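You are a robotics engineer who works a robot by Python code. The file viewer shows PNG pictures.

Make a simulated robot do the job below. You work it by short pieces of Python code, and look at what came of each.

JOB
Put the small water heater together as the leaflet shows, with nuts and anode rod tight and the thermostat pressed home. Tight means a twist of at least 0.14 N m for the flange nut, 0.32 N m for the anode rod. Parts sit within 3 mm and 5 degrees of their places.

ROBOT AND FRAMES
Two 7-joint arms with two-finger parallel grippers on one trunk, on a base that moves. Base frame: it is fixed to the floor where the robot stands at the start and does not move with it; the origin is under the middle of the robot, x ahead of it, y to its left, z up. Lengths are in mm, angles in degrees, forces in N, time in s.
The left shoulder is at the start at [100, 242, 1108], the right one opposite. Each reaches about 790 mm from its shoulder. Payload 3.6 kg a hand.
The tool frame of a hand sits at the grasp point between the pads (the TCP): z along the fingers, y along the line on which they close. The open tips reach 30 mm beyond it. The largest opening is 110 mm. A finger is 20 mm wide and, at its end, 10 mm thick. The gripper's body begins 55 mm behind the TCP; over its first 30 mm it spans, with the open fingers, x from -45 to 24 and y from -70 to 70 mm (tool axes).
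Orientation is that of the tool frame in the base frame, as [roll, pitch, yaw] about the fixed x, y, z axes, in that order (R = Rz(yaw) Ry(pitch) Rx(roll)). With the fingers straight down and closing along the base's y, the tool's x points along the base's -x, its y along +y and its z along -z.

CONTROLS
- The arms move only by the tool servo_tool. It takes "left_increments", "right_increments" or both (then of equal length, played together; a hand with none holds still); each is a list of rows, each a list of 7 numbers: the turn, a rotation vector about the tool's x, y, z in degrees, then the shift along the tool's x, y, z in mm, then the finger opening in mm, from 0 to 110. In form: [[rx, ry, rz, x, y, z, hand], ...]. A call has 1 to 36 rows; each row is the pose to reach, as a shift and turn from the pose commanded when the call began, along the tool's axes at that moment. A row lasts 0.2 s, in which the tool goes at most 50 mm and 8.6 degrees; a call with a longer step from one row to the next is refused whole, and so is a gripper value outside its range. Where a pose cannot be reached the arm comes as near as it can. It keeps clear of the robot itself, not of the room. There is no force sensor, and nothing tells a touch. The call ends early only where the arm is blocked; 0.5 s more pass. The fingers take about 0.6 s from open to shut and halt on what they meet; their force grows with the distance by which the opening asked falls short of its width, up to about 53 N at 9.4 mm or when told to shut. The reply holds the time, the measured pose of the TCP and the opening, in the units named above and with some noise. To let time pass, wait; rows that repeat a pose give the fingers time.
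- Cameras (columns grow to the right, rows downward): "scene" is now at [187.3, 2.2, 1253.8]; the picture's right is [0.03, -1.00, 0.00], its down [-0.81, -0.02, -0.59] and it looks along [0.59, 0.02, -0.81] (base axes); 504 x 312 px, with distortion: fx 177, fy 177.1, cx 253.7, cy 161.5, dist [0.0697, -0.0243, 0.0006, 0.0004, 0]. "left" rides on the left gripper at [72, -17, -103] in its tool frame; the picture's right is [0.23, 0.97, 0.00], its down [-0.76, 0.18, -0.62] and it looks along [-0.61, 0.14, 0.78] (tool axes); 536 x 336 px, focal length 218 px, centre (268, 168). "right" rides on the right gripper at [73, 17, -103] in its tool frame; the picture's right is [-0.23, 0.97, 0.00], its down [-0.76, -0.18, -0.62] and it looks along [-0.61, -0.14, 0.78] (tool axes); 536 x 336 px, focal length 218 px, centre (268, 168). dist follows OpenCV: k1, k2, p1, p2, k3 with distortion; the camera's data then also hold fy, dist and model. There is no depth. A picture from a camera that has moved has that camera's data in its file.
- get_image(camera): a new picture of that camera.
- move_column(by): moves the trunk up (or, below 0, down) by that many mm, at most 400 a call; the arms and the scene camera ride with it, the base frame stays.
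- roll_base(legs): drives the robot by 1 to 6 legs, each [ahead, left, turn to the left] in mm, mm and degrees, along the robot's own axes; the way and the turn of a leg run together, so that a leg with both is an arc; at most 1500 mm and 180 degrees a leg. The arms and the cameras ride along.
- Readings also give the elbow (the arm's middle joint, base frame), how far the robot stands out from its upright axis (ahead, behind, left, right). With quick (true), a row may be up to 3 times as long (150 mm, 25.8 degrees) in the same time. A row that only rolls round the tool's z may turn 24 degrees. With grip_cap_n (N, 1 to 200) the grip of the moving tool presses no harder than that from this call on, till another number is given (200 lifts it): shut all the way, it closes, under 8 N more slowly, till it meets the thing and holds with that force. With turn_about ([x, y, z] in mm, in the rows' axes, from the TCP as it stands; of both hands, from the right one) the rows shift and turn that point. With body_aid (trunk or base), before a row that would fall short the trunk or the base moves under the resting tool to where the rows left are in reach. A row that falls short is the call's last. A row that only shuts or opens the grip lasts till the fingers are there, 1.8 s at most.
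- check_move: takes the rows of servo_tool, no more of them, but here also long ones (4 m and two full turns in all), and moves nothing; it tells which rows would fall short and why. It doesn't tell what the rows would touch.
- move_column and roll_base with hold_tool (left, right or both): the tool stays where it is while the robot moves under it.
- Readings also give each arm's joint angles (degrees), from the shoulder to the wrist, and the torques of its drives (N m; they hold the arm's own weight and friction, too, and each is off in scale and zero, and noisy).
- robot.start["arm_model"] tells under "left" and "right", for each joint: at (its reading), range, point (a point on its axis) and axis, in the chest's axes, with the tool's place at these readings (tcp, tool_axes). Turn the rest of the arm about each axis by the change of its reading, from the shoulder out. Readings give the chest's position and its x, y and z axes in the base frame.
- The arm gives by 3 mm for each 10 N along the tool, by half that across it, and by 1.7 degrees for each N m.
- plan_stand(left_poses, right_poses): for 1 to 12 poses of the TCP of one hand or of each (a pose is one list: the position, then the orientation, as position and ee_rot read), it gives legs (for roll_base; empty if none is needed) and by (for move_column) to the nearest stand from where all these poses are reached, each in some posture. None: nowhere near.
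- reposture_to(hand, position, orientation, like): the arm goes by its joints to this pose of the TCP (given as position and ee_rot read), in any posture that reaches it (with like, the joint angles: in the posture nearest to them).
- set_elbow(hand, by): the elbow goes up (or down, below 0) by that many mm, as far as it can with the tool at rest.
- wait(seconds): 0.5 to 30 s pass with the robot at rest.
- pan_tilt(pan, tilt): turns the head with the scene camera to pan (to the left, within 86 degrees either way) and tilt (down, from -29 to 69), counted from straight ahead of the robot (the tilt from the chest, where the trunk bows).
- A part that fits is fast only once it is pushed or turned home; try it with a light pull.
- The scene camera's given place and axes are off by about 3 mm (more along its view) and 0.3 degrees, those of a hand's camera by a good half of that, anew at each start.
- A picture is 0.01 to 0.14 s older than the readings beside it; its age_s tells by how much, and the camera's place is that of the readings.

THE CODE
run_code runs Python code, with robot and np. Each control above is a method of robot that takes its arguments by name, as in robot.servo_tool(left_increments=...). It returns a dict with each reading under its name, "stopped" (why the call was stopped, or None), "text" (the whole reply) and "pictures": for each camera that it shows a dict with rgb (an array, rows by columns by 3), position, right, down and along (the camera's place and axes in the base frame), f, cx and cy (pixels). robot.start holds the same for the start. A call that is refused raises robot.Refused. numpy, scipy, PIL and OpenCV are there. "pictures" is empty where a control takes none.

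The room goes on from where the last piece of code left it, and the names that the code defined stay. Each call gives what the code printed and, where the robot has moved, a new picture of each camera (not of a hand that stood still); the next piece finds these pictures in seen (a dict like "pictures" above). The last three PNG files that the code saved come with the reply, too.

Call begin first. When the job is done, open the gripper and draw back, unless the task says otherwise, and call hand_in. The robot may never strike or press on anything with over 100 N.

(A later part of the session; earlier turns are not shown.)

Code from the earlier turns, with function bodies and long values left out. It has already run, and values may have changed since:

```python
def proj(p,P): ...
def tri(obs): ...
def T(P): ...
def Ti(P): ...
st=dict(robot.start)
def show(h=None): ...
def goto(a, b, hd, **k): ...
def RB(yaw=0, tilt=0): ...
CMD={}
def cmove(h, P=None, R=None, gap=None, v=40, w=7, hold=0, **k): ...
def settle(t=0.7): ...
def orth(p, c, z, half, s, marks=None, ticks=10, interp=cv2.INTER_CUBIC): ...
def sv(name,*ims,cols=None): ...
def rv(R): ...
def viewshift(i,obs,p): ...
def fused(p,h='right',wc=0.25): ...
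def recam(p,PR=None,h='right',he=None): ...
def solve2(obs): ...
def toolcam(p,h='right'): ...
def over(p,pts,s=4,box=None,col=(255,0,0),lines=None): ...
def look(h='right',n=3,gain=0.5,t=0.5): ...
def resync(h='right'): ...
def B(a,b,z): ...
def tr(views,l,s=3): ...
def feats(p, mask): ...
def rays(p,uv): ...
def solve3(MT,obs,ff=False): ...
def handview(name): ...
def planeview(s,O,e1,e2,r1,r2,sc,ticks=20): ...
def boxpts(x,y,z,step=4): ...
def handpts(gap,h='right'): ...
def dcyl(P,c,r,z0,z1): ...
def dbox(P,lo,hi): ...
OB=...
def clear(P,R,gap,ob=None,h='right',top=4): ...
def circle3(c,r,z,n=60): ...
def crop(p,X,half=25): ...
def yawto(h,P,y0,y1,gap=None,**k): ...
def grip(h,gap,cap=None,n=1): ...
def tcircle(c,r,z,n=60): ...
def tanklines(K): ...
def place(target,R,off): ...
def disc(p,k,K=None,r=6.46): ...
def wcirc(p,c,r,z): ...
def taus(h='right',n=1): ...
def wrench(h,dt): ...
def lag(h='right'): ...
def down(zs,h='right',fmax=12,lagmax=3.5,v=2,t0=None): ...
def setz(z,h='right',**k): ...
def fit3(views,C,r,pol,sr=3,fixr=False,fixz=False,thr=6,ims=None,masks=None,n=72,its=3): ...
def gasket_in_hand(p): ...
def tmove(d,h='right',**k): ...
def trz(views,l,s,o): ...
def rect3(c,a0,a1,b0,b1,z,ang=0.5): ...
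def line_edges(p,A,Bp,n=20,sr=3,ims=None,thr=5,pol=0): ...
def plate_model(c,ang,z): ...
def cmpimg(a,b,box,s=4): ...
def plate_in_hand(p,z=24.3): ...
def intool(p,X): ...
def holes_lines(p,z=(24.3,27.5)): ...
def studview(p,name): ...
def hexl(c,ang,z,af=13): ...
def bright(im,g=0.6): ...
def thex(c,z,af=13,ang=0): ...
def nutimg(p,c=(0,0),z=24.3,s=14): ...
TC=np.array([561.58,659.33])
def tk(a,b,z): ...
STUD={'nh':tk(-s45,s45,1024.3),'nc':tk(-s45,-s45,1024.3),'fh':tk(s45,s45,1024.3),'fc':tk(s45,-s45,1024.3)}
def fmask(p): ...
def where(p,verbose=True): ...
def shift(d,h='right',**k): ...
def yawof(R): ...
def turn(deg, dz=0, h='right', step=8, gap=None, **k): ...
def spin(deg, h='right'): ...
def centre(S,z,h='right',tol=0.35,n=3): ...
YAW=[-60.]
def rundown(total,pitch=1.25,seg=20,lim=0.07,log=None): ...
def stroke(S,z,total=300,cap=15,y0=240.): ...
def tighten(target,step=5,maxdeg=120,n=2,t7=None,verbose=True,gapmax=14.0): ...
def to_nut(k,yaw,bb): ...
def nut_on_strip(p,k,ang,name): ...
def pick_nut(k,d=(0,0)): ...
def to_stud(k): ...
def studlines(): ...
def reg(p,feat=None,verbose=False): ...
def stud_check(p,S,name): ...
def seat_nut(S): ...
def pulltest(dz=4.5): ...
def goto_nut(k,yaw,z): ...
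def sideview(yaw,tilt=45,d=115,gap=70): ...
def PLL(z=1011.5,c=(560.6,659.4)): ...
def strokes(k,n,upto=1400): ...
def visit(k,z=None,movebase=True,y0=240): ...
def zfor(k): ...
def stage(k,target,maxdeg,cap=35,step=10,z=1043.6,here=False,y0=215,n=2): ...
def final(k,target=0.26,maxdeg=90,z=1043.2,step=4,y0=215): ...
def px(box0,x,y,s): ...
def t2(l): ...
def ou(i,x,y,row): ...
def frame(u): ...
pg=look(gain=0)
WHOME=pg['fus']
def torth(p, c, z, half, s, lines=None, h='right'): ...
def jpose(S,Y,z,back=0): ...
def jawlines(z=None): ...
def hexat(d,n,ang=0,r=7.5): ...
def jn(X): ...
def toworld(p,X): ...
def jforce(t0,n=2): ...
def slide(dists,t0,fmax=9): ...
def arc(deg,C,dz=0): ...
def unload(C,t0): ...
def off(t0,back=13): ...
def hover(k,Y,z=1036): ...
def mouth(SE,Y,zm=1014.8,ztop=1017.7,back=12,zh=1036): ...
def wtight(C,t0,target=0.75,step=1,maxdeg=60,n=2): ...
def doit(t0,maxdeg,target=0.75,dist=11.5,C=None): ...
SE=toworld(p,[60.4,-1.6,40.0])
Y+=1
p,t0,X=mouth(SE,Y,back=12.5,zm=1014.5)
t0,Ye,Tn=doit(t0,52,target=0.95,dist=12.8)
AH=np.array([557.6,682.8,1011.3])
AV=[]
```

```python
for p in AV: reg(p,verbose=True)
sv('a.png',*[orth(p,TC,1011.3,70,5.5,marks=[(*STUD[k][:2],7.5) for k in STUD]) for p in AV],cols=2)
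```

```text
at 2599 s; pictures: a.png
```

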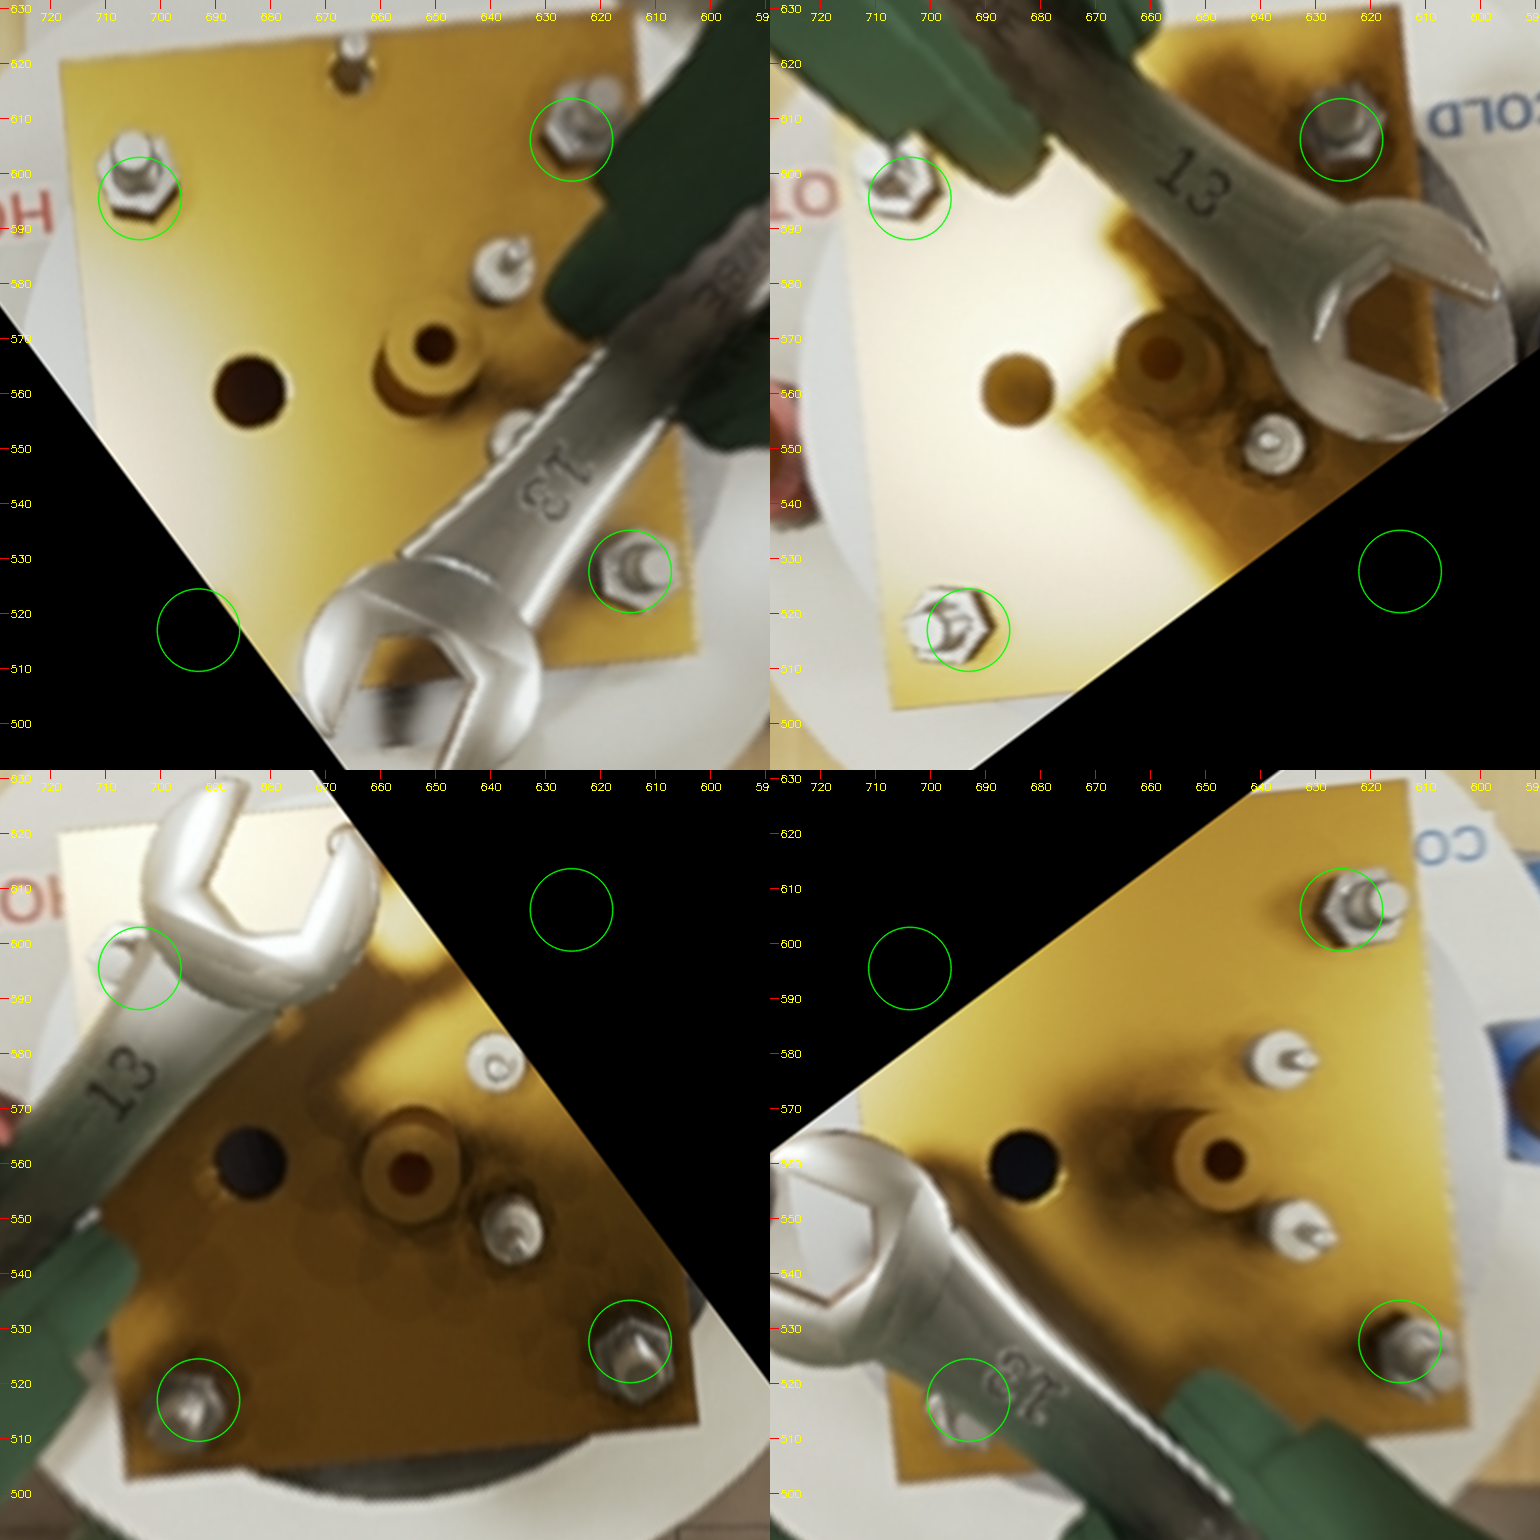

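```python
AH=np.array([560.1,683.7,1011.5]);BOSS=np.array([563.0,654.1,1030.5])
setz(1140,v=20);cmove('right',B(520,560,1140),RB(180));goto(106,112,0);resync()
yawto('right',B(660,-60,1040),180,-88.5);YAW[0]=-88.5
cmove('right',WHOME[0]+[0,0,60],WHOME[1],v=20);look();cmove('right',WHOME[0]+[0,0,12],WHOME[1],v=8);p=look();show('right')
t0=taus('right',3);z=WHOME[0][2]
down([z+6,z+3,z+1.5,z+0.5,z-0.3],t0=t0,fmax=3.5,lagmax=2.5,v=1.5)
p=look(gain=0);print(T(p['fus'][0]),T(WHOME[0]))
sv('a.png',over(pg,[],4,(190,0,340,200)),over(p,[],4,(190,0,340,200)))
```

```text
base bench [108.7 108.8] 0.3000000000000007
right [650.4, -209.4, 856.5] [179.9, -5.2, 75.9] gap 13.1 q [83.8, 14.2, -122.6, 47.9, 129.4, -63.5, 137.5] elb [402.9, -280.5, 1194.2]
base [130.1, 82.0, -12.5] out [633.0, 320.0, 499.0, 372.0] chest [156.7, 78.3, 1271.5] trav [-384.0, 379.0] t 2620.8
z 850.6 lag [1.1 0.9 1.8] F [-1.1 -0.4  3.7] Tz 0.07 gap 13.1
contact
[681.2 -59.4 852.3] [680.5 -60.4 844.6]
at 2623 s; pictures: scene, right, left, a.png
```

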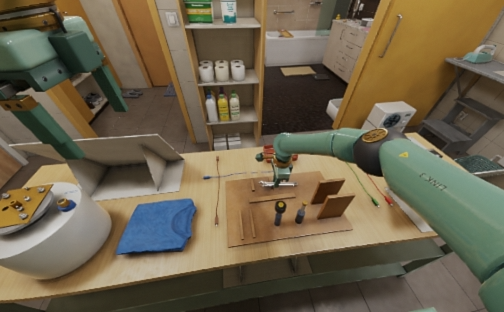

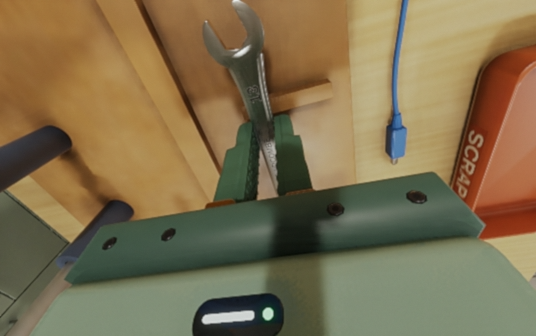

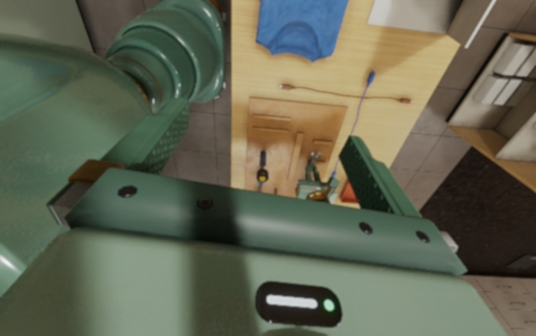

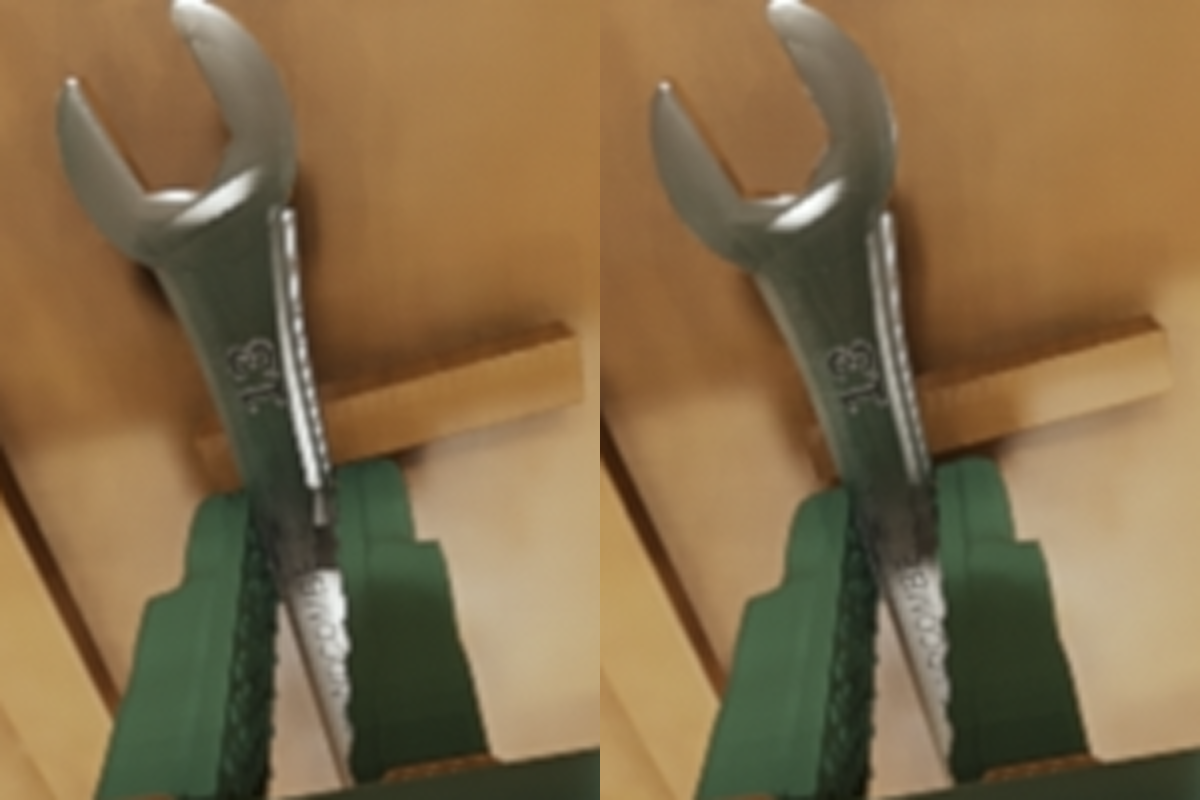

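```python
setz(856,v=2);shift([-0.3,-3.5,0]);look();t0=taus('right',3)
down([z+6,z+3,z+1.5,z+0.5,z-0.3,z-1],t0=t0,fmax=3.0,lagmax=2.5,v=1.5)
p=look(gain=0);print(T(p['fus'][0]),T(WHOME[0]))
sv('a.png',over(pg,[],4,(190,0,340,200)),over(p,[],4,(190,0,340,200)))
```

```text
z 850.6 lag [0.2 0.3 2.7] F [-1.5 -0.7  2.8] Tz -0.01 gap 13.1
contact
[680.5 -62.5 852. ] [680.5 -60.4 844.6]
at 2628 s; pictures: scene, right, a.png
```

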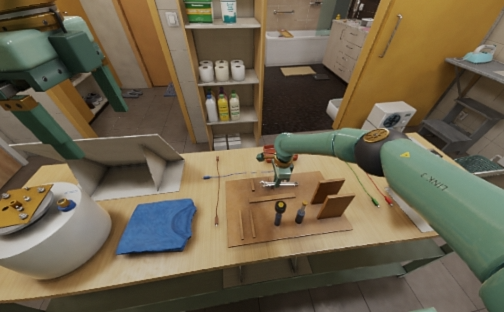

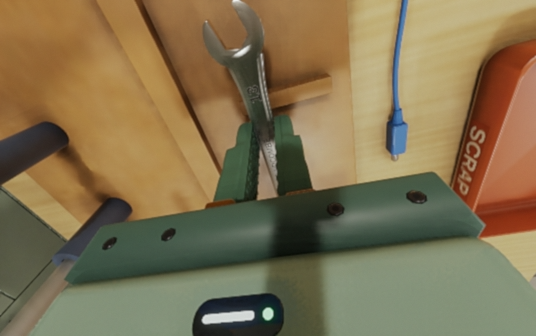

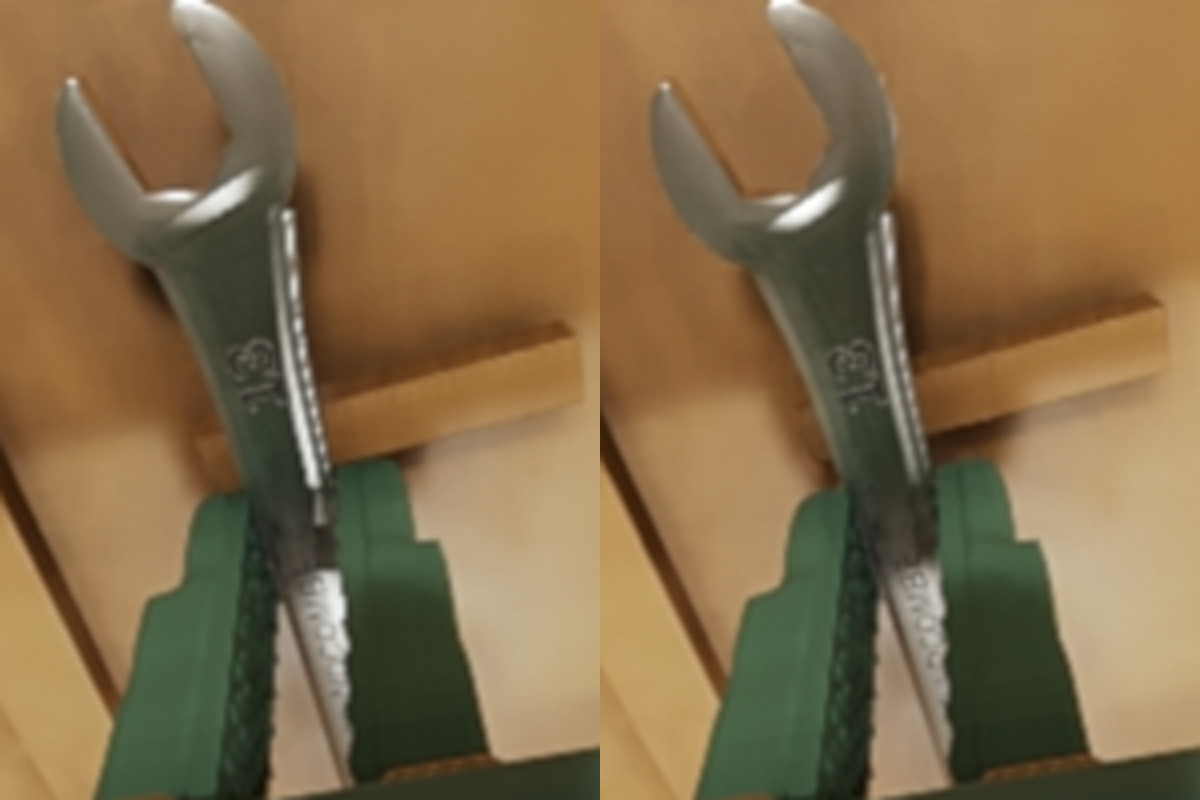

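```python
grip('right',0,7);settle();print(st['right_finger_gap'])
down([z+5,z+3.5,z+2,z+1,z,z-0.7],t0=t0,fmax=4.5,lagmax=3.5,v=1.5)
p=look(gain=0);print(T(p['fus'][0]),T(WHOME[0]))
sv('a.png',over(pg,[],4,(190,0,340,200)),over(p,[],4,(190,0,340,200)))
```

```text
13.5
z 849.6 lag [ 0.3 -0.5  0.6] F [-0.4 -0.6  0.5] Tz 0.03 gap 13.5
z 848.1 lag [-0.6 -0.4  0.6] F [-1.7 -0.9  1.1] Tz 0.04 gap 13.6
z 846.6 lag [-1.  -0.6  0.1] F [1.5 1.1 0.5] Tz 0.02 gap 13.5
z 845.6 lag [ 0.8 -0.1  1.2] F [-0.8 -0.9  1.2] Tz 0.03 gap 13.5
z 844.6 lag [0.7 0.1 1.7] F [-2.1 -0.6  2.6] Tz -0.07 gap 13.5
z 843.9 lag [0.6 0.2 2.4] F [ 2.1 -0.5  3.7] Tz 0.07 gap 13.5
[680.8 -63.6 845.9] [680.5 -60.4 844.6]
at 2633 s; pictures: scene, right, a.png
```

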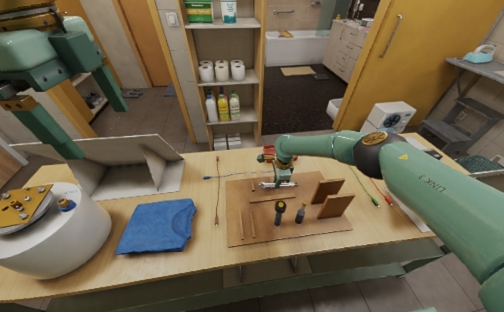

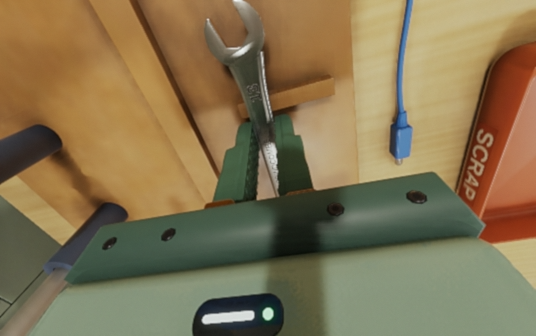

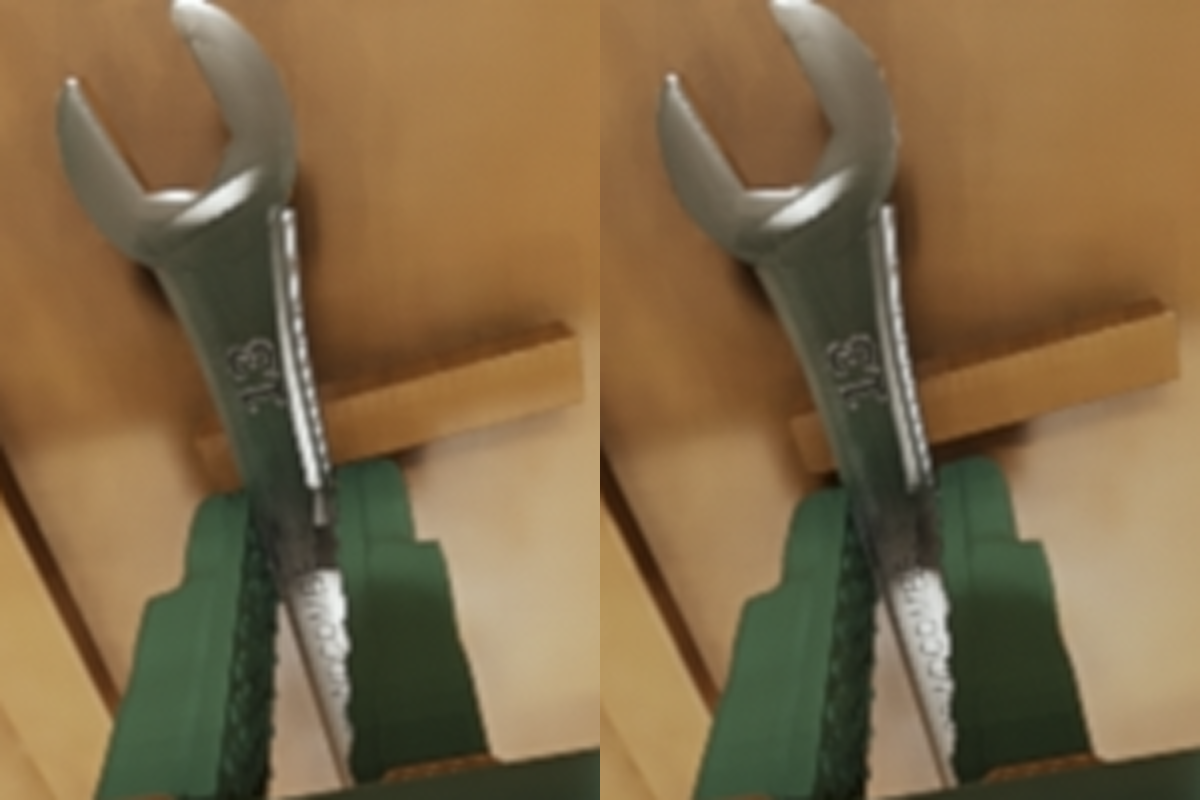

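```python
setz(CMD['right'][0][2]+1,v=1);grip('right',24);settle();pr=look(gain=0);WHOME2=pr['fus']
P,R=CMD['right'];cmove('right',P-R[:,2]*25,R,v=6);pr2=look();setz(1030,v=25)
goto(40,60,0);resync()
AN=np.array([518.5,-109.4,927.7]);NV=[]
for y,dx,z in [(-40,25,985),(50,25,990),(140,25,985),(225,25,985)]:
    R=RB(y);P=B(AN[0],AN[1],z)-R@np.array([dx,0,0]);yawto('right',P+[0,0,20],YAW[0],y,gap=70,v=25);YAW[0]=y;cmove('right',P,R,v=10);look();NV.append(look())
sv('a.png',*[over(p,[],7,crop(p,Ti(AN-[0,0,8]),30)) for p in NV],cols=4)
sv('b.png',*[orth(p,AN,927.7,16,13) for p in NV],cols=4)
sv('c.png',over(pr,[],3,(190,0,340,200)),over(pr2,[],3,(190,0,340,200)))
```

```text
base bench [35.8 61.5] -0.09999999999999964
at 2659 s; pictures: scene, right, left, a.png, b.png, c.png
```

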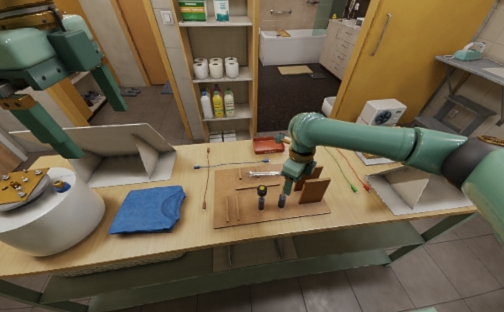

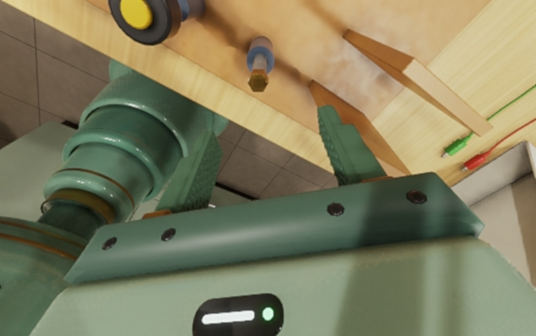

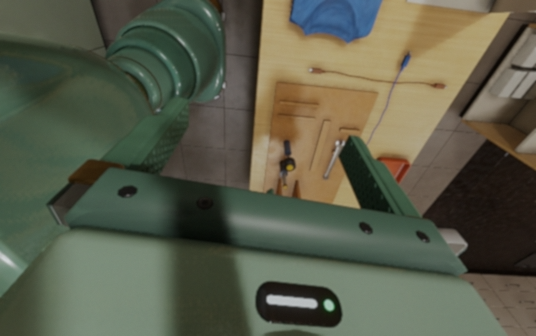

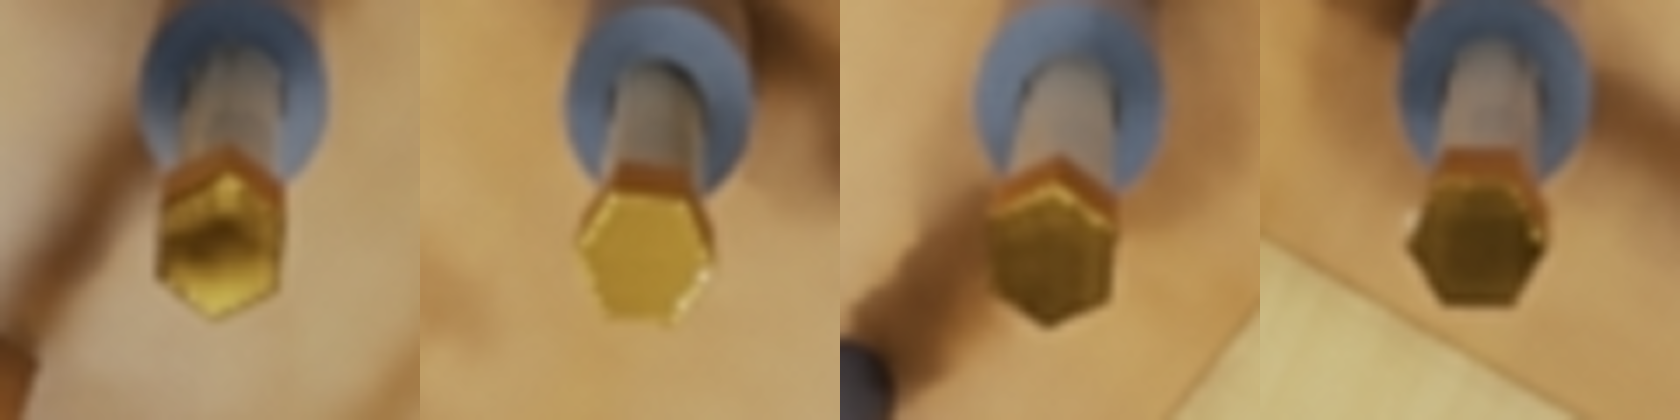

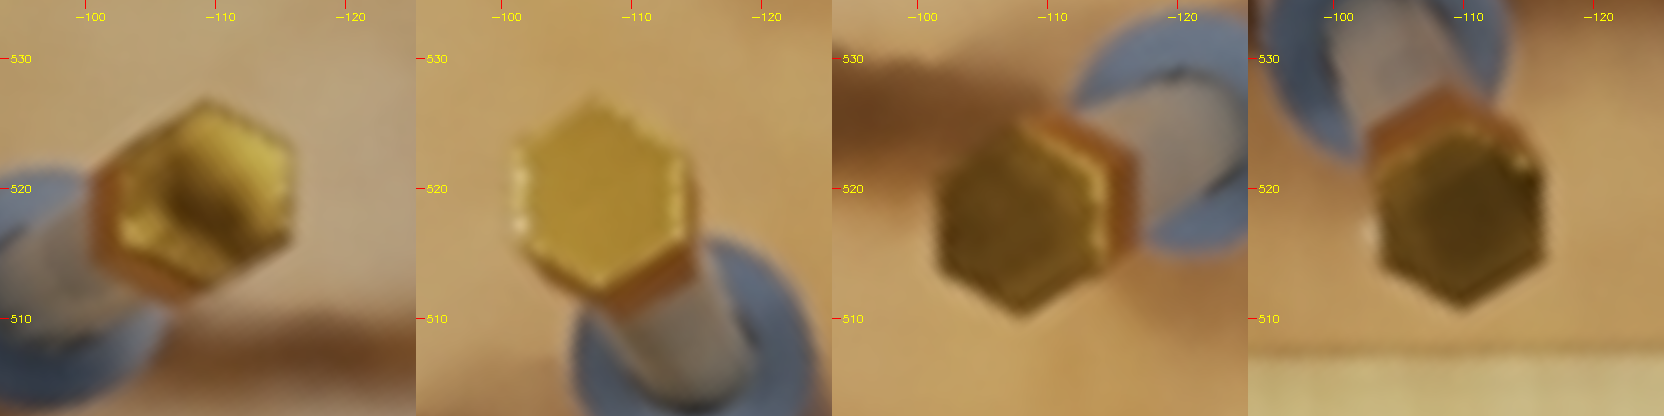

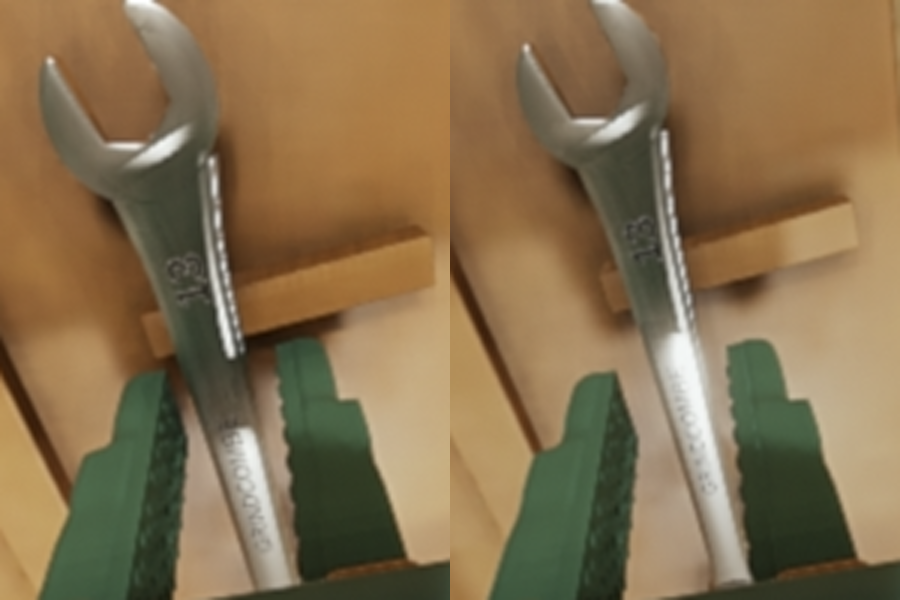

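```python
NV2=[]
for y,dx,dy,z in [(180,0,0,968),(180,10,-110,968),(180,10,110,990)]:
    R=RB(y);P=B(AN[0],AN[1],z)-R@np.array([dx,dy,0]);print(T(P),clear(P,R,70,OB))
for y,dx,dy,z in [(180,0,0,968),(180,-35,0,968),(180,10,-110,985),(180,10,110,985)]:
    R=RB(y);P=B(AN[0],AN[1],z)-R@np.array([dx,dy,0]);setz(995,v=15);cmove('right',np.r_[P[:2],995],R,gap=70,v=25);YAW[0]=y;cmove('right',P,R,v=10);look();NV2.append(look())
sv('a.png',*[over(p,[Ti(AN),Ti(AN-[0,0,10]),Ti([*AN[:2],866])],6,crop(p,Ti(AN-[0,0,30]),55)) for p in NV2],cols=2)
```

```text
[ 518.5 -109.4  968. ] [(17.8, 'fing', 'th'), (25.6, 'fing', 'stand'), (27.7, 'fing', 'an'), (45.9, 'fing', 'thh')]
[ 508.5 -219.4  968. ] [(-10.0, 'fing', 'stand'), (56.7, 'fing', 'an'), (75.0, 'body', 'stand'), (80.6, 'box', 'stand')]
[508.5   0.6 990. ] [(23.0, 'fing', 'th'), (60.0, 'fing', 'thh'), (64.6, 'fing', 'an'), (106.6, 'fing', 'anh')]
at 2676 s; pictures: scene, right, a.png
```

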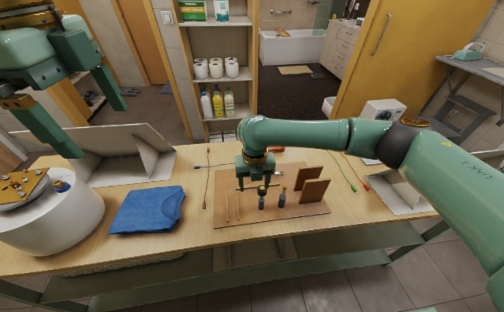

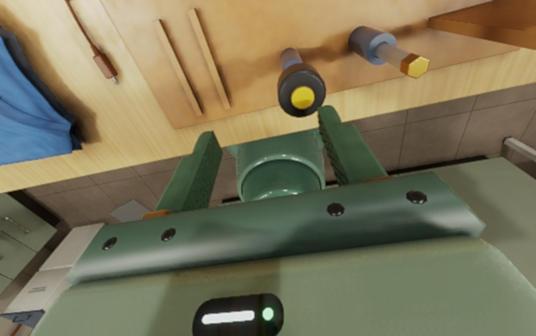

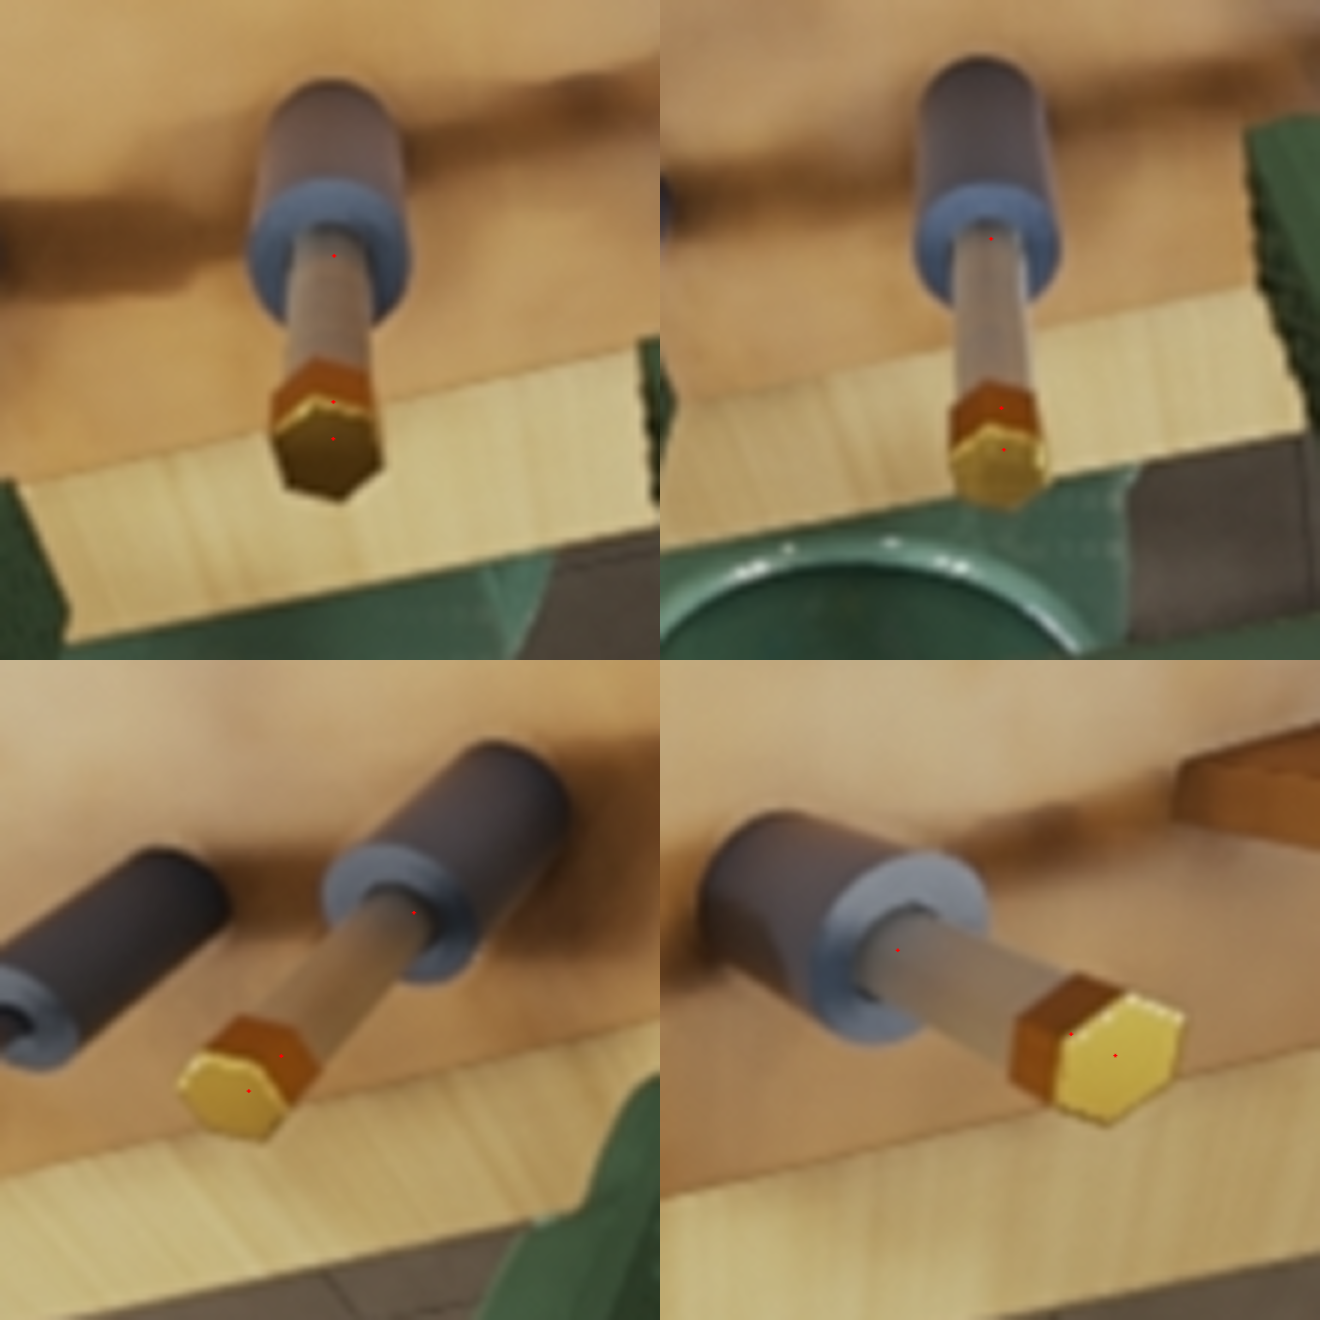

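```python
bx=[crop(p,Ti(AN-[0,0,30]),55) for p in NV2]
def t3(pts,extra=[]):
    X,r=tri([(NV2[i],*px(bx[i],x,y,6)) for i,(x,y) in enumerate(pts)]+extra);return T(X),r
ex=[(NV[i],*np.ravel(proj(NV[i],B(a,b,927.7)))) for i,(a,b) in enumerate([(519.4,-109.2),(519.6,-107.4),(517.7,-107.9),(518.0,-109.8)])]
print('head',t3([(327,449),(338,468),(233,437),(460,398)]),t3([(327,449),(338,468),(233,437),(460,398)],ex))
print('holder',t3([(329,257),(328,245),(398,253),(241,288)]))
print('v top',t3([(319,398),(334,424),(245,400),(472,330)]),'v bot',t3([(322,357),(333,379),(283,372),(420,311)]))
H=t3([(327,449),(338,468),(233,437),(460,398)],ex)[0]
def rodl(c,z0,z1,r): return [circle3(c,r,z0),circle3(c,r,z1)]
sv('a.png',*[over(p,[],6,b,lines=[hexl(H,30,H[2]),hexl(H,30,H[2]-10),(circle3(H,5.5,867),(255,0,0)),circle3(H,14,867),circle3(H,14,811)]) for p,b in zip(NV2,bx)],cols=2)
```

```text
head (array([ 518.8, -108.6,  930.6]), [[-0.2, 0.0], [0.0, -1.1], [-0.1, 0.7], [0.3, 0.5]]) (array([ 518.7, -108.6,  930.7]), [[-0.2, 0.1], [0.0, -1.0], [-0.2, 0.7], [0.4, 0.6], [-0.4, 0.1], [-0.8, -0.7], [-0.8, -0.3], [-1.1, -0.4]])
holder (array([ 519.6, -108.8,  869.5]), [[-0.1, 0.1], [-0.3, -0.4], [0.2, 0.4], [0.3, -0.1]])
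v top (array([ 523.5, -109.8,  926.9]), [[1.3, -0.0], [0.8, -1.2], [-2.2, -0.6], [-1.4, 2.8]]) v bot (array([ 523.1, -109.9,  915.9]), [[1.0, 0.7], [0.7, -0.9], [-2.1, -1.8], [-1.0, 2.9]])
at 2676 s; pictures: a.png
```

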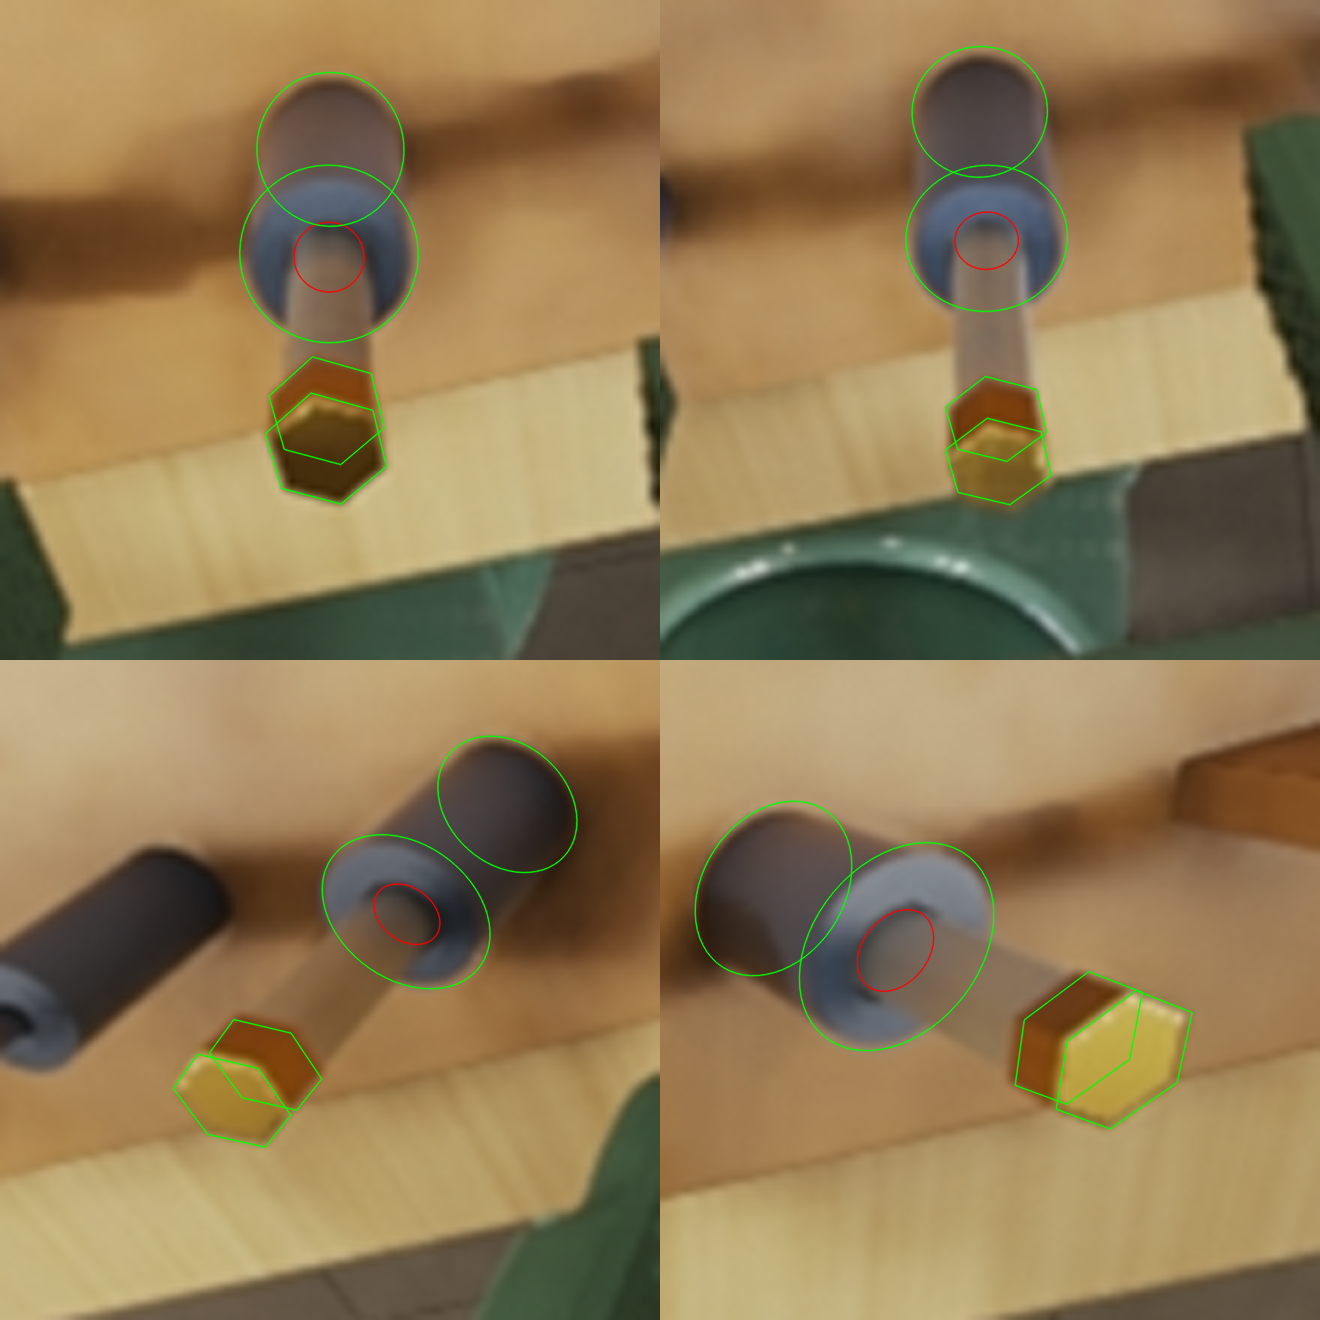

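```python
AN=np.array([518.7,-108.6,930.7])
setz(995,v=15);cmove('right',B(*AN[:2],995),RB(180),gap=24,v=25);YAW[0]=180.;look();cmove('right',B(*AN[:2],966),RB(180),v=8);look();cmove('right',B(*AN[:2],951),RB(180),v=3);p=look(gain=0.4)
print(intool(p,AN),T(p['fus'][0]),rv(RB(180).T@p['fus'][1]))
zt=intool(p,AN)[2]
sv('a.png',over(p,[],10,(235,70,305,160),lines=[hexl(AN,30,AN[2]),(wcirc(p,(0,0),6.5,zt),(255,0,0))]),over(p,[],10,(235,70,305,160)))
```

```text
[ 0.9 -0.  21.2] [ 517.9 -108.6  951.9] [ 0.1 -0.2 -0.1]
at 2682 s; pictures: scene, right, a.png
```

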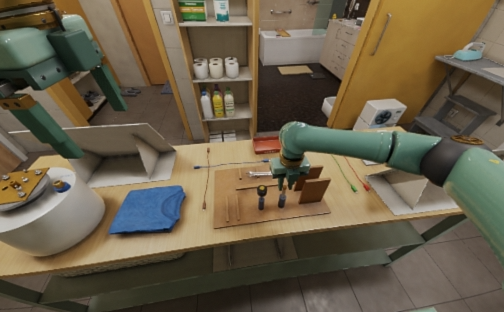

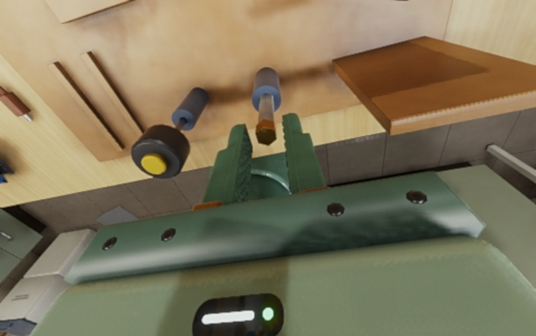

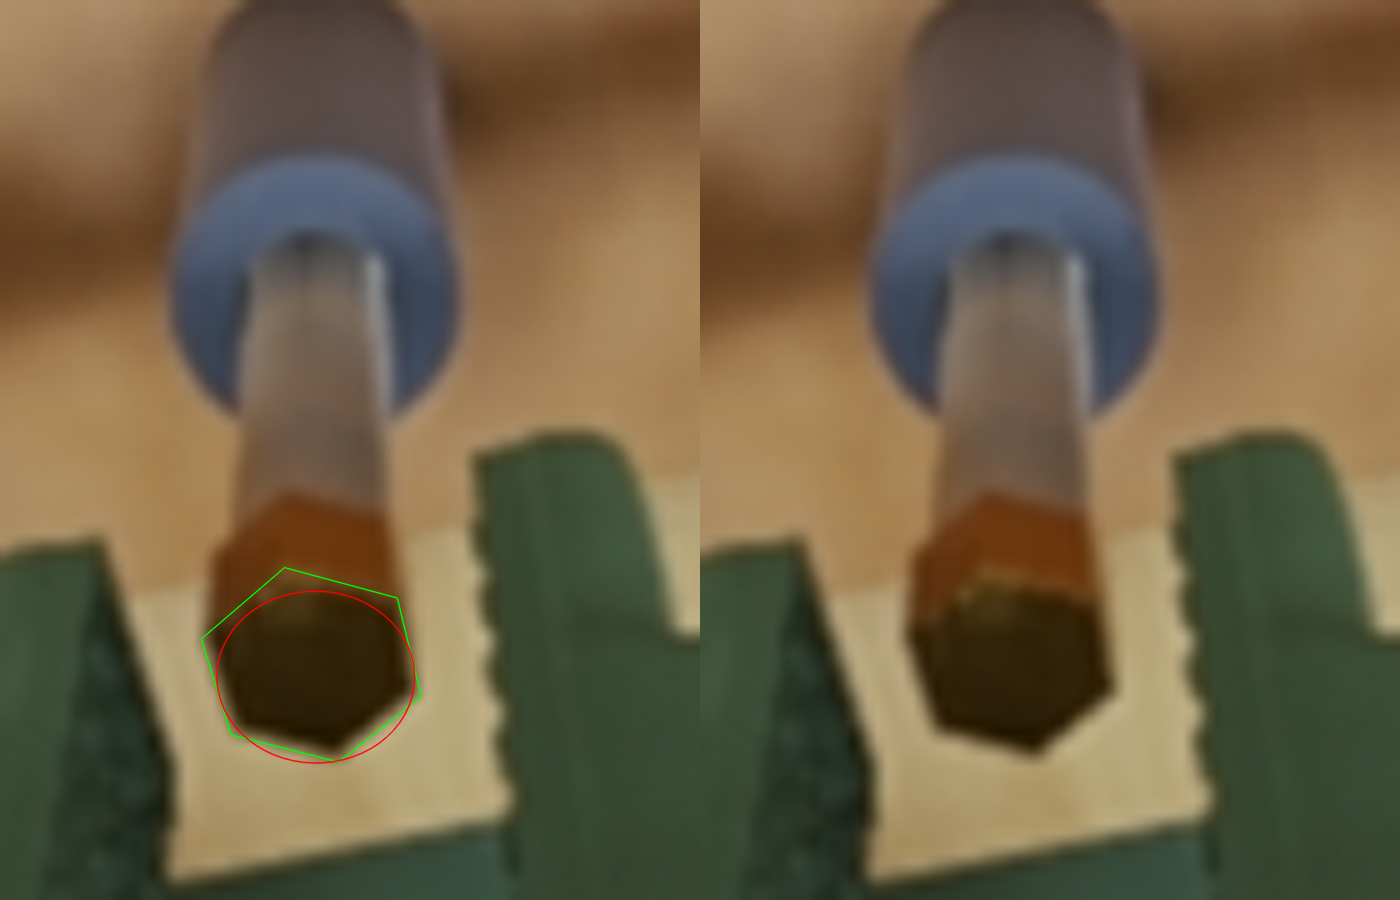

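```python
cmove('right',B(AN[0]+0.2,AN[1],950.3),RB(180),v=2);p=look(gain=0);print(intool(p,AN),rv(RB(180).T@p['fus'][1]))
grip('right',0,12);settle();grip('right',0,40);pa0=look(gain=0);print(st['right_finger_gap'],intool(pa0,AN),rv(RB(180).T@pa0['fus'][1]))
t0=taus('right',3);z0=CMD['right'][0][2]
for dz in [3,12,25,40,55,70]:
    setz(z0+dz,v=5);print(dz,wrench('right',taus('right',2)-t0)[:3],lag(),st['right_finger_gap'])
setz(1120,v=15);pa1=look()
sv('a.png',over(pa0,[],10,(235,50,305,160)),over(pa1,[],10,(235,50,305,160)))
```

```text
[-0.5 -0.  18.9] [ 0.1 -0.1 -0.1]
11.8 [-0.2 -0.  20. ] [-0.1  0.  -0.1]
3 [-1.  -0.9 -2.2] [ 1.1  0.5 -0.6] 11.8
12 [-0.6 -0.5 -1.5] [-0.1 -0.4  0.8] 11.8
25 [-1.9 -1.3 -0.4] [0.1 0.6 1. ] 11.8
40 [-2.4 -1.  -1.7] [-0.4  0.6 -0.2] 11.8
55 [-3.1 -1.3 -1.5] [ 0.6 -1.3  0.1] 11.8
70 [-2.9 -1.  -1.7] [-0.6  0.1  0.7] 11.8
at 2699 s; pictures: scene, right, a.png
```

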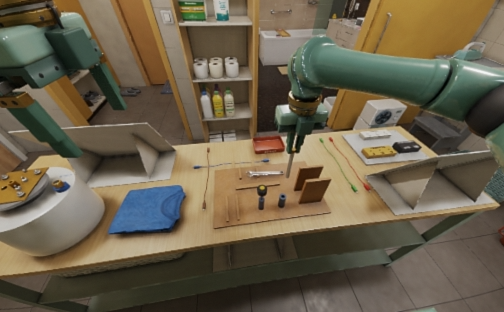

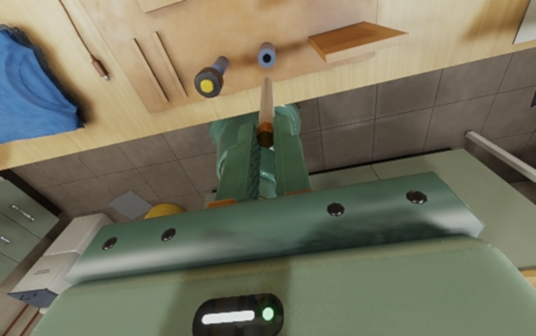

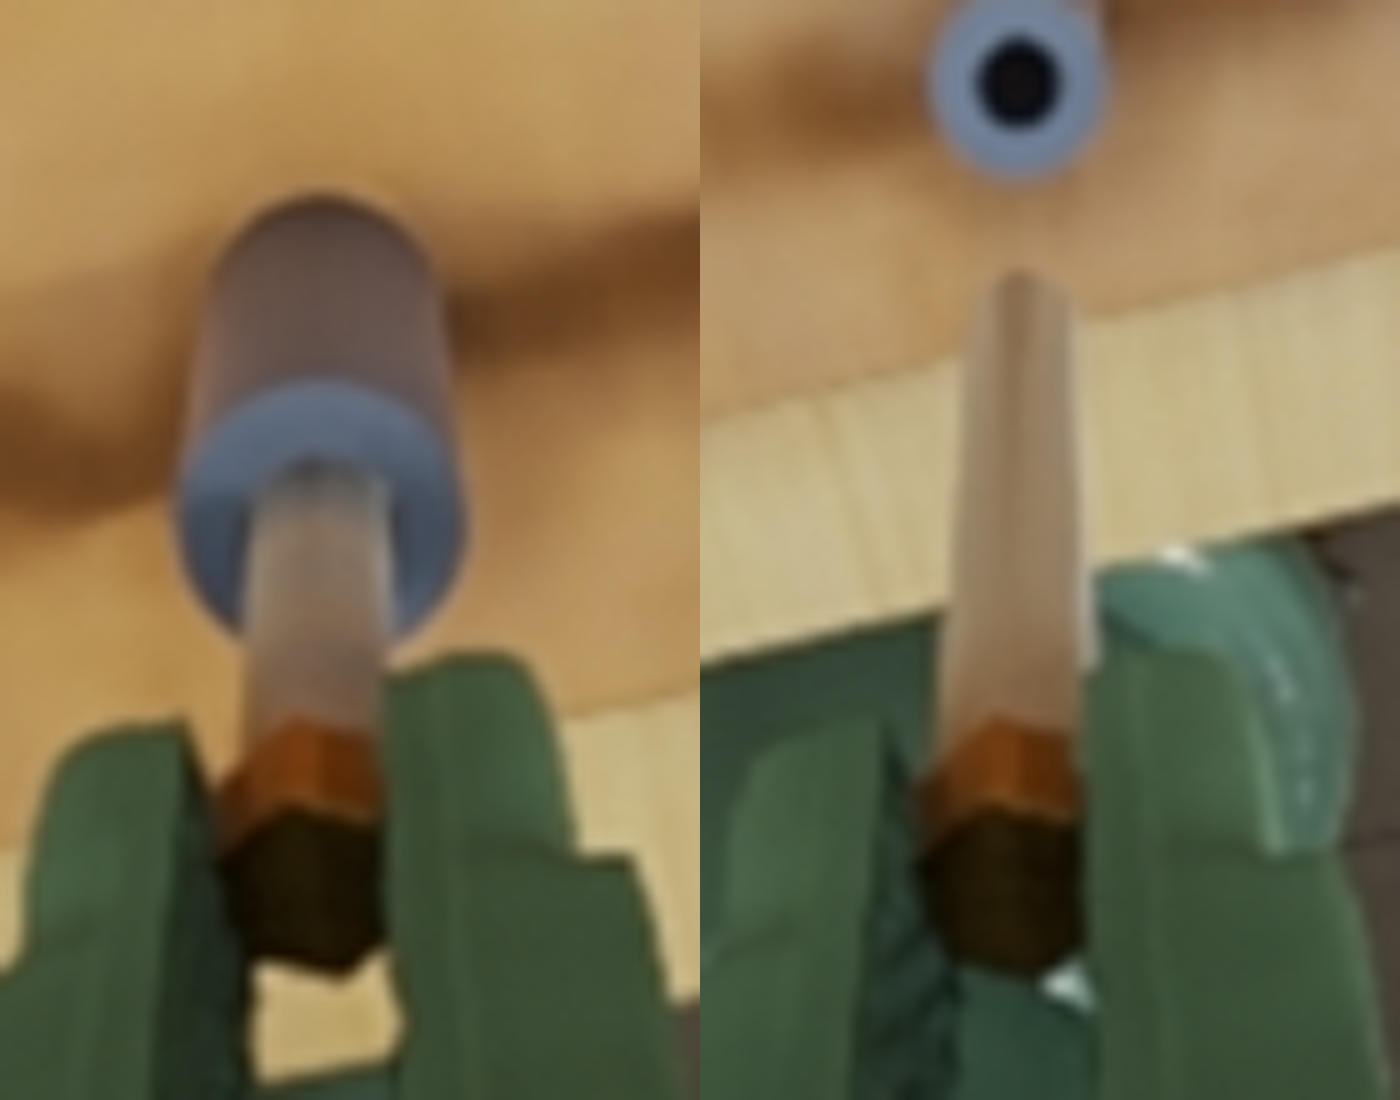

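```python
q=toolcam(pa1)
def rodt(tip,L=140.5,r=6):
    return [tcircle(tip,r,L-2),(tcircle(tip,r-2,L),(255,0,0)),tcircle((0,0),r,30),thex((0,0),20)]
sv('a.png',over(q,[],14,(245,65,290,155),lines=rodt((0,0))),over(q,[],14,(245,65,290,155)))
s=robot.get_image(camera='scene')['pictures']['scene'];P,R=pa1['fus']
L=[np.array([P+R@[0,0,30],P+R@[0,0,140.5]])]
b=crop(s,P+R@[0,0,90],28);sv('b.png',over(s,[],12,b,lines=L),over(s,[],12,b))
```

```text
at 2699 s; pictures: a.png, b.png
```

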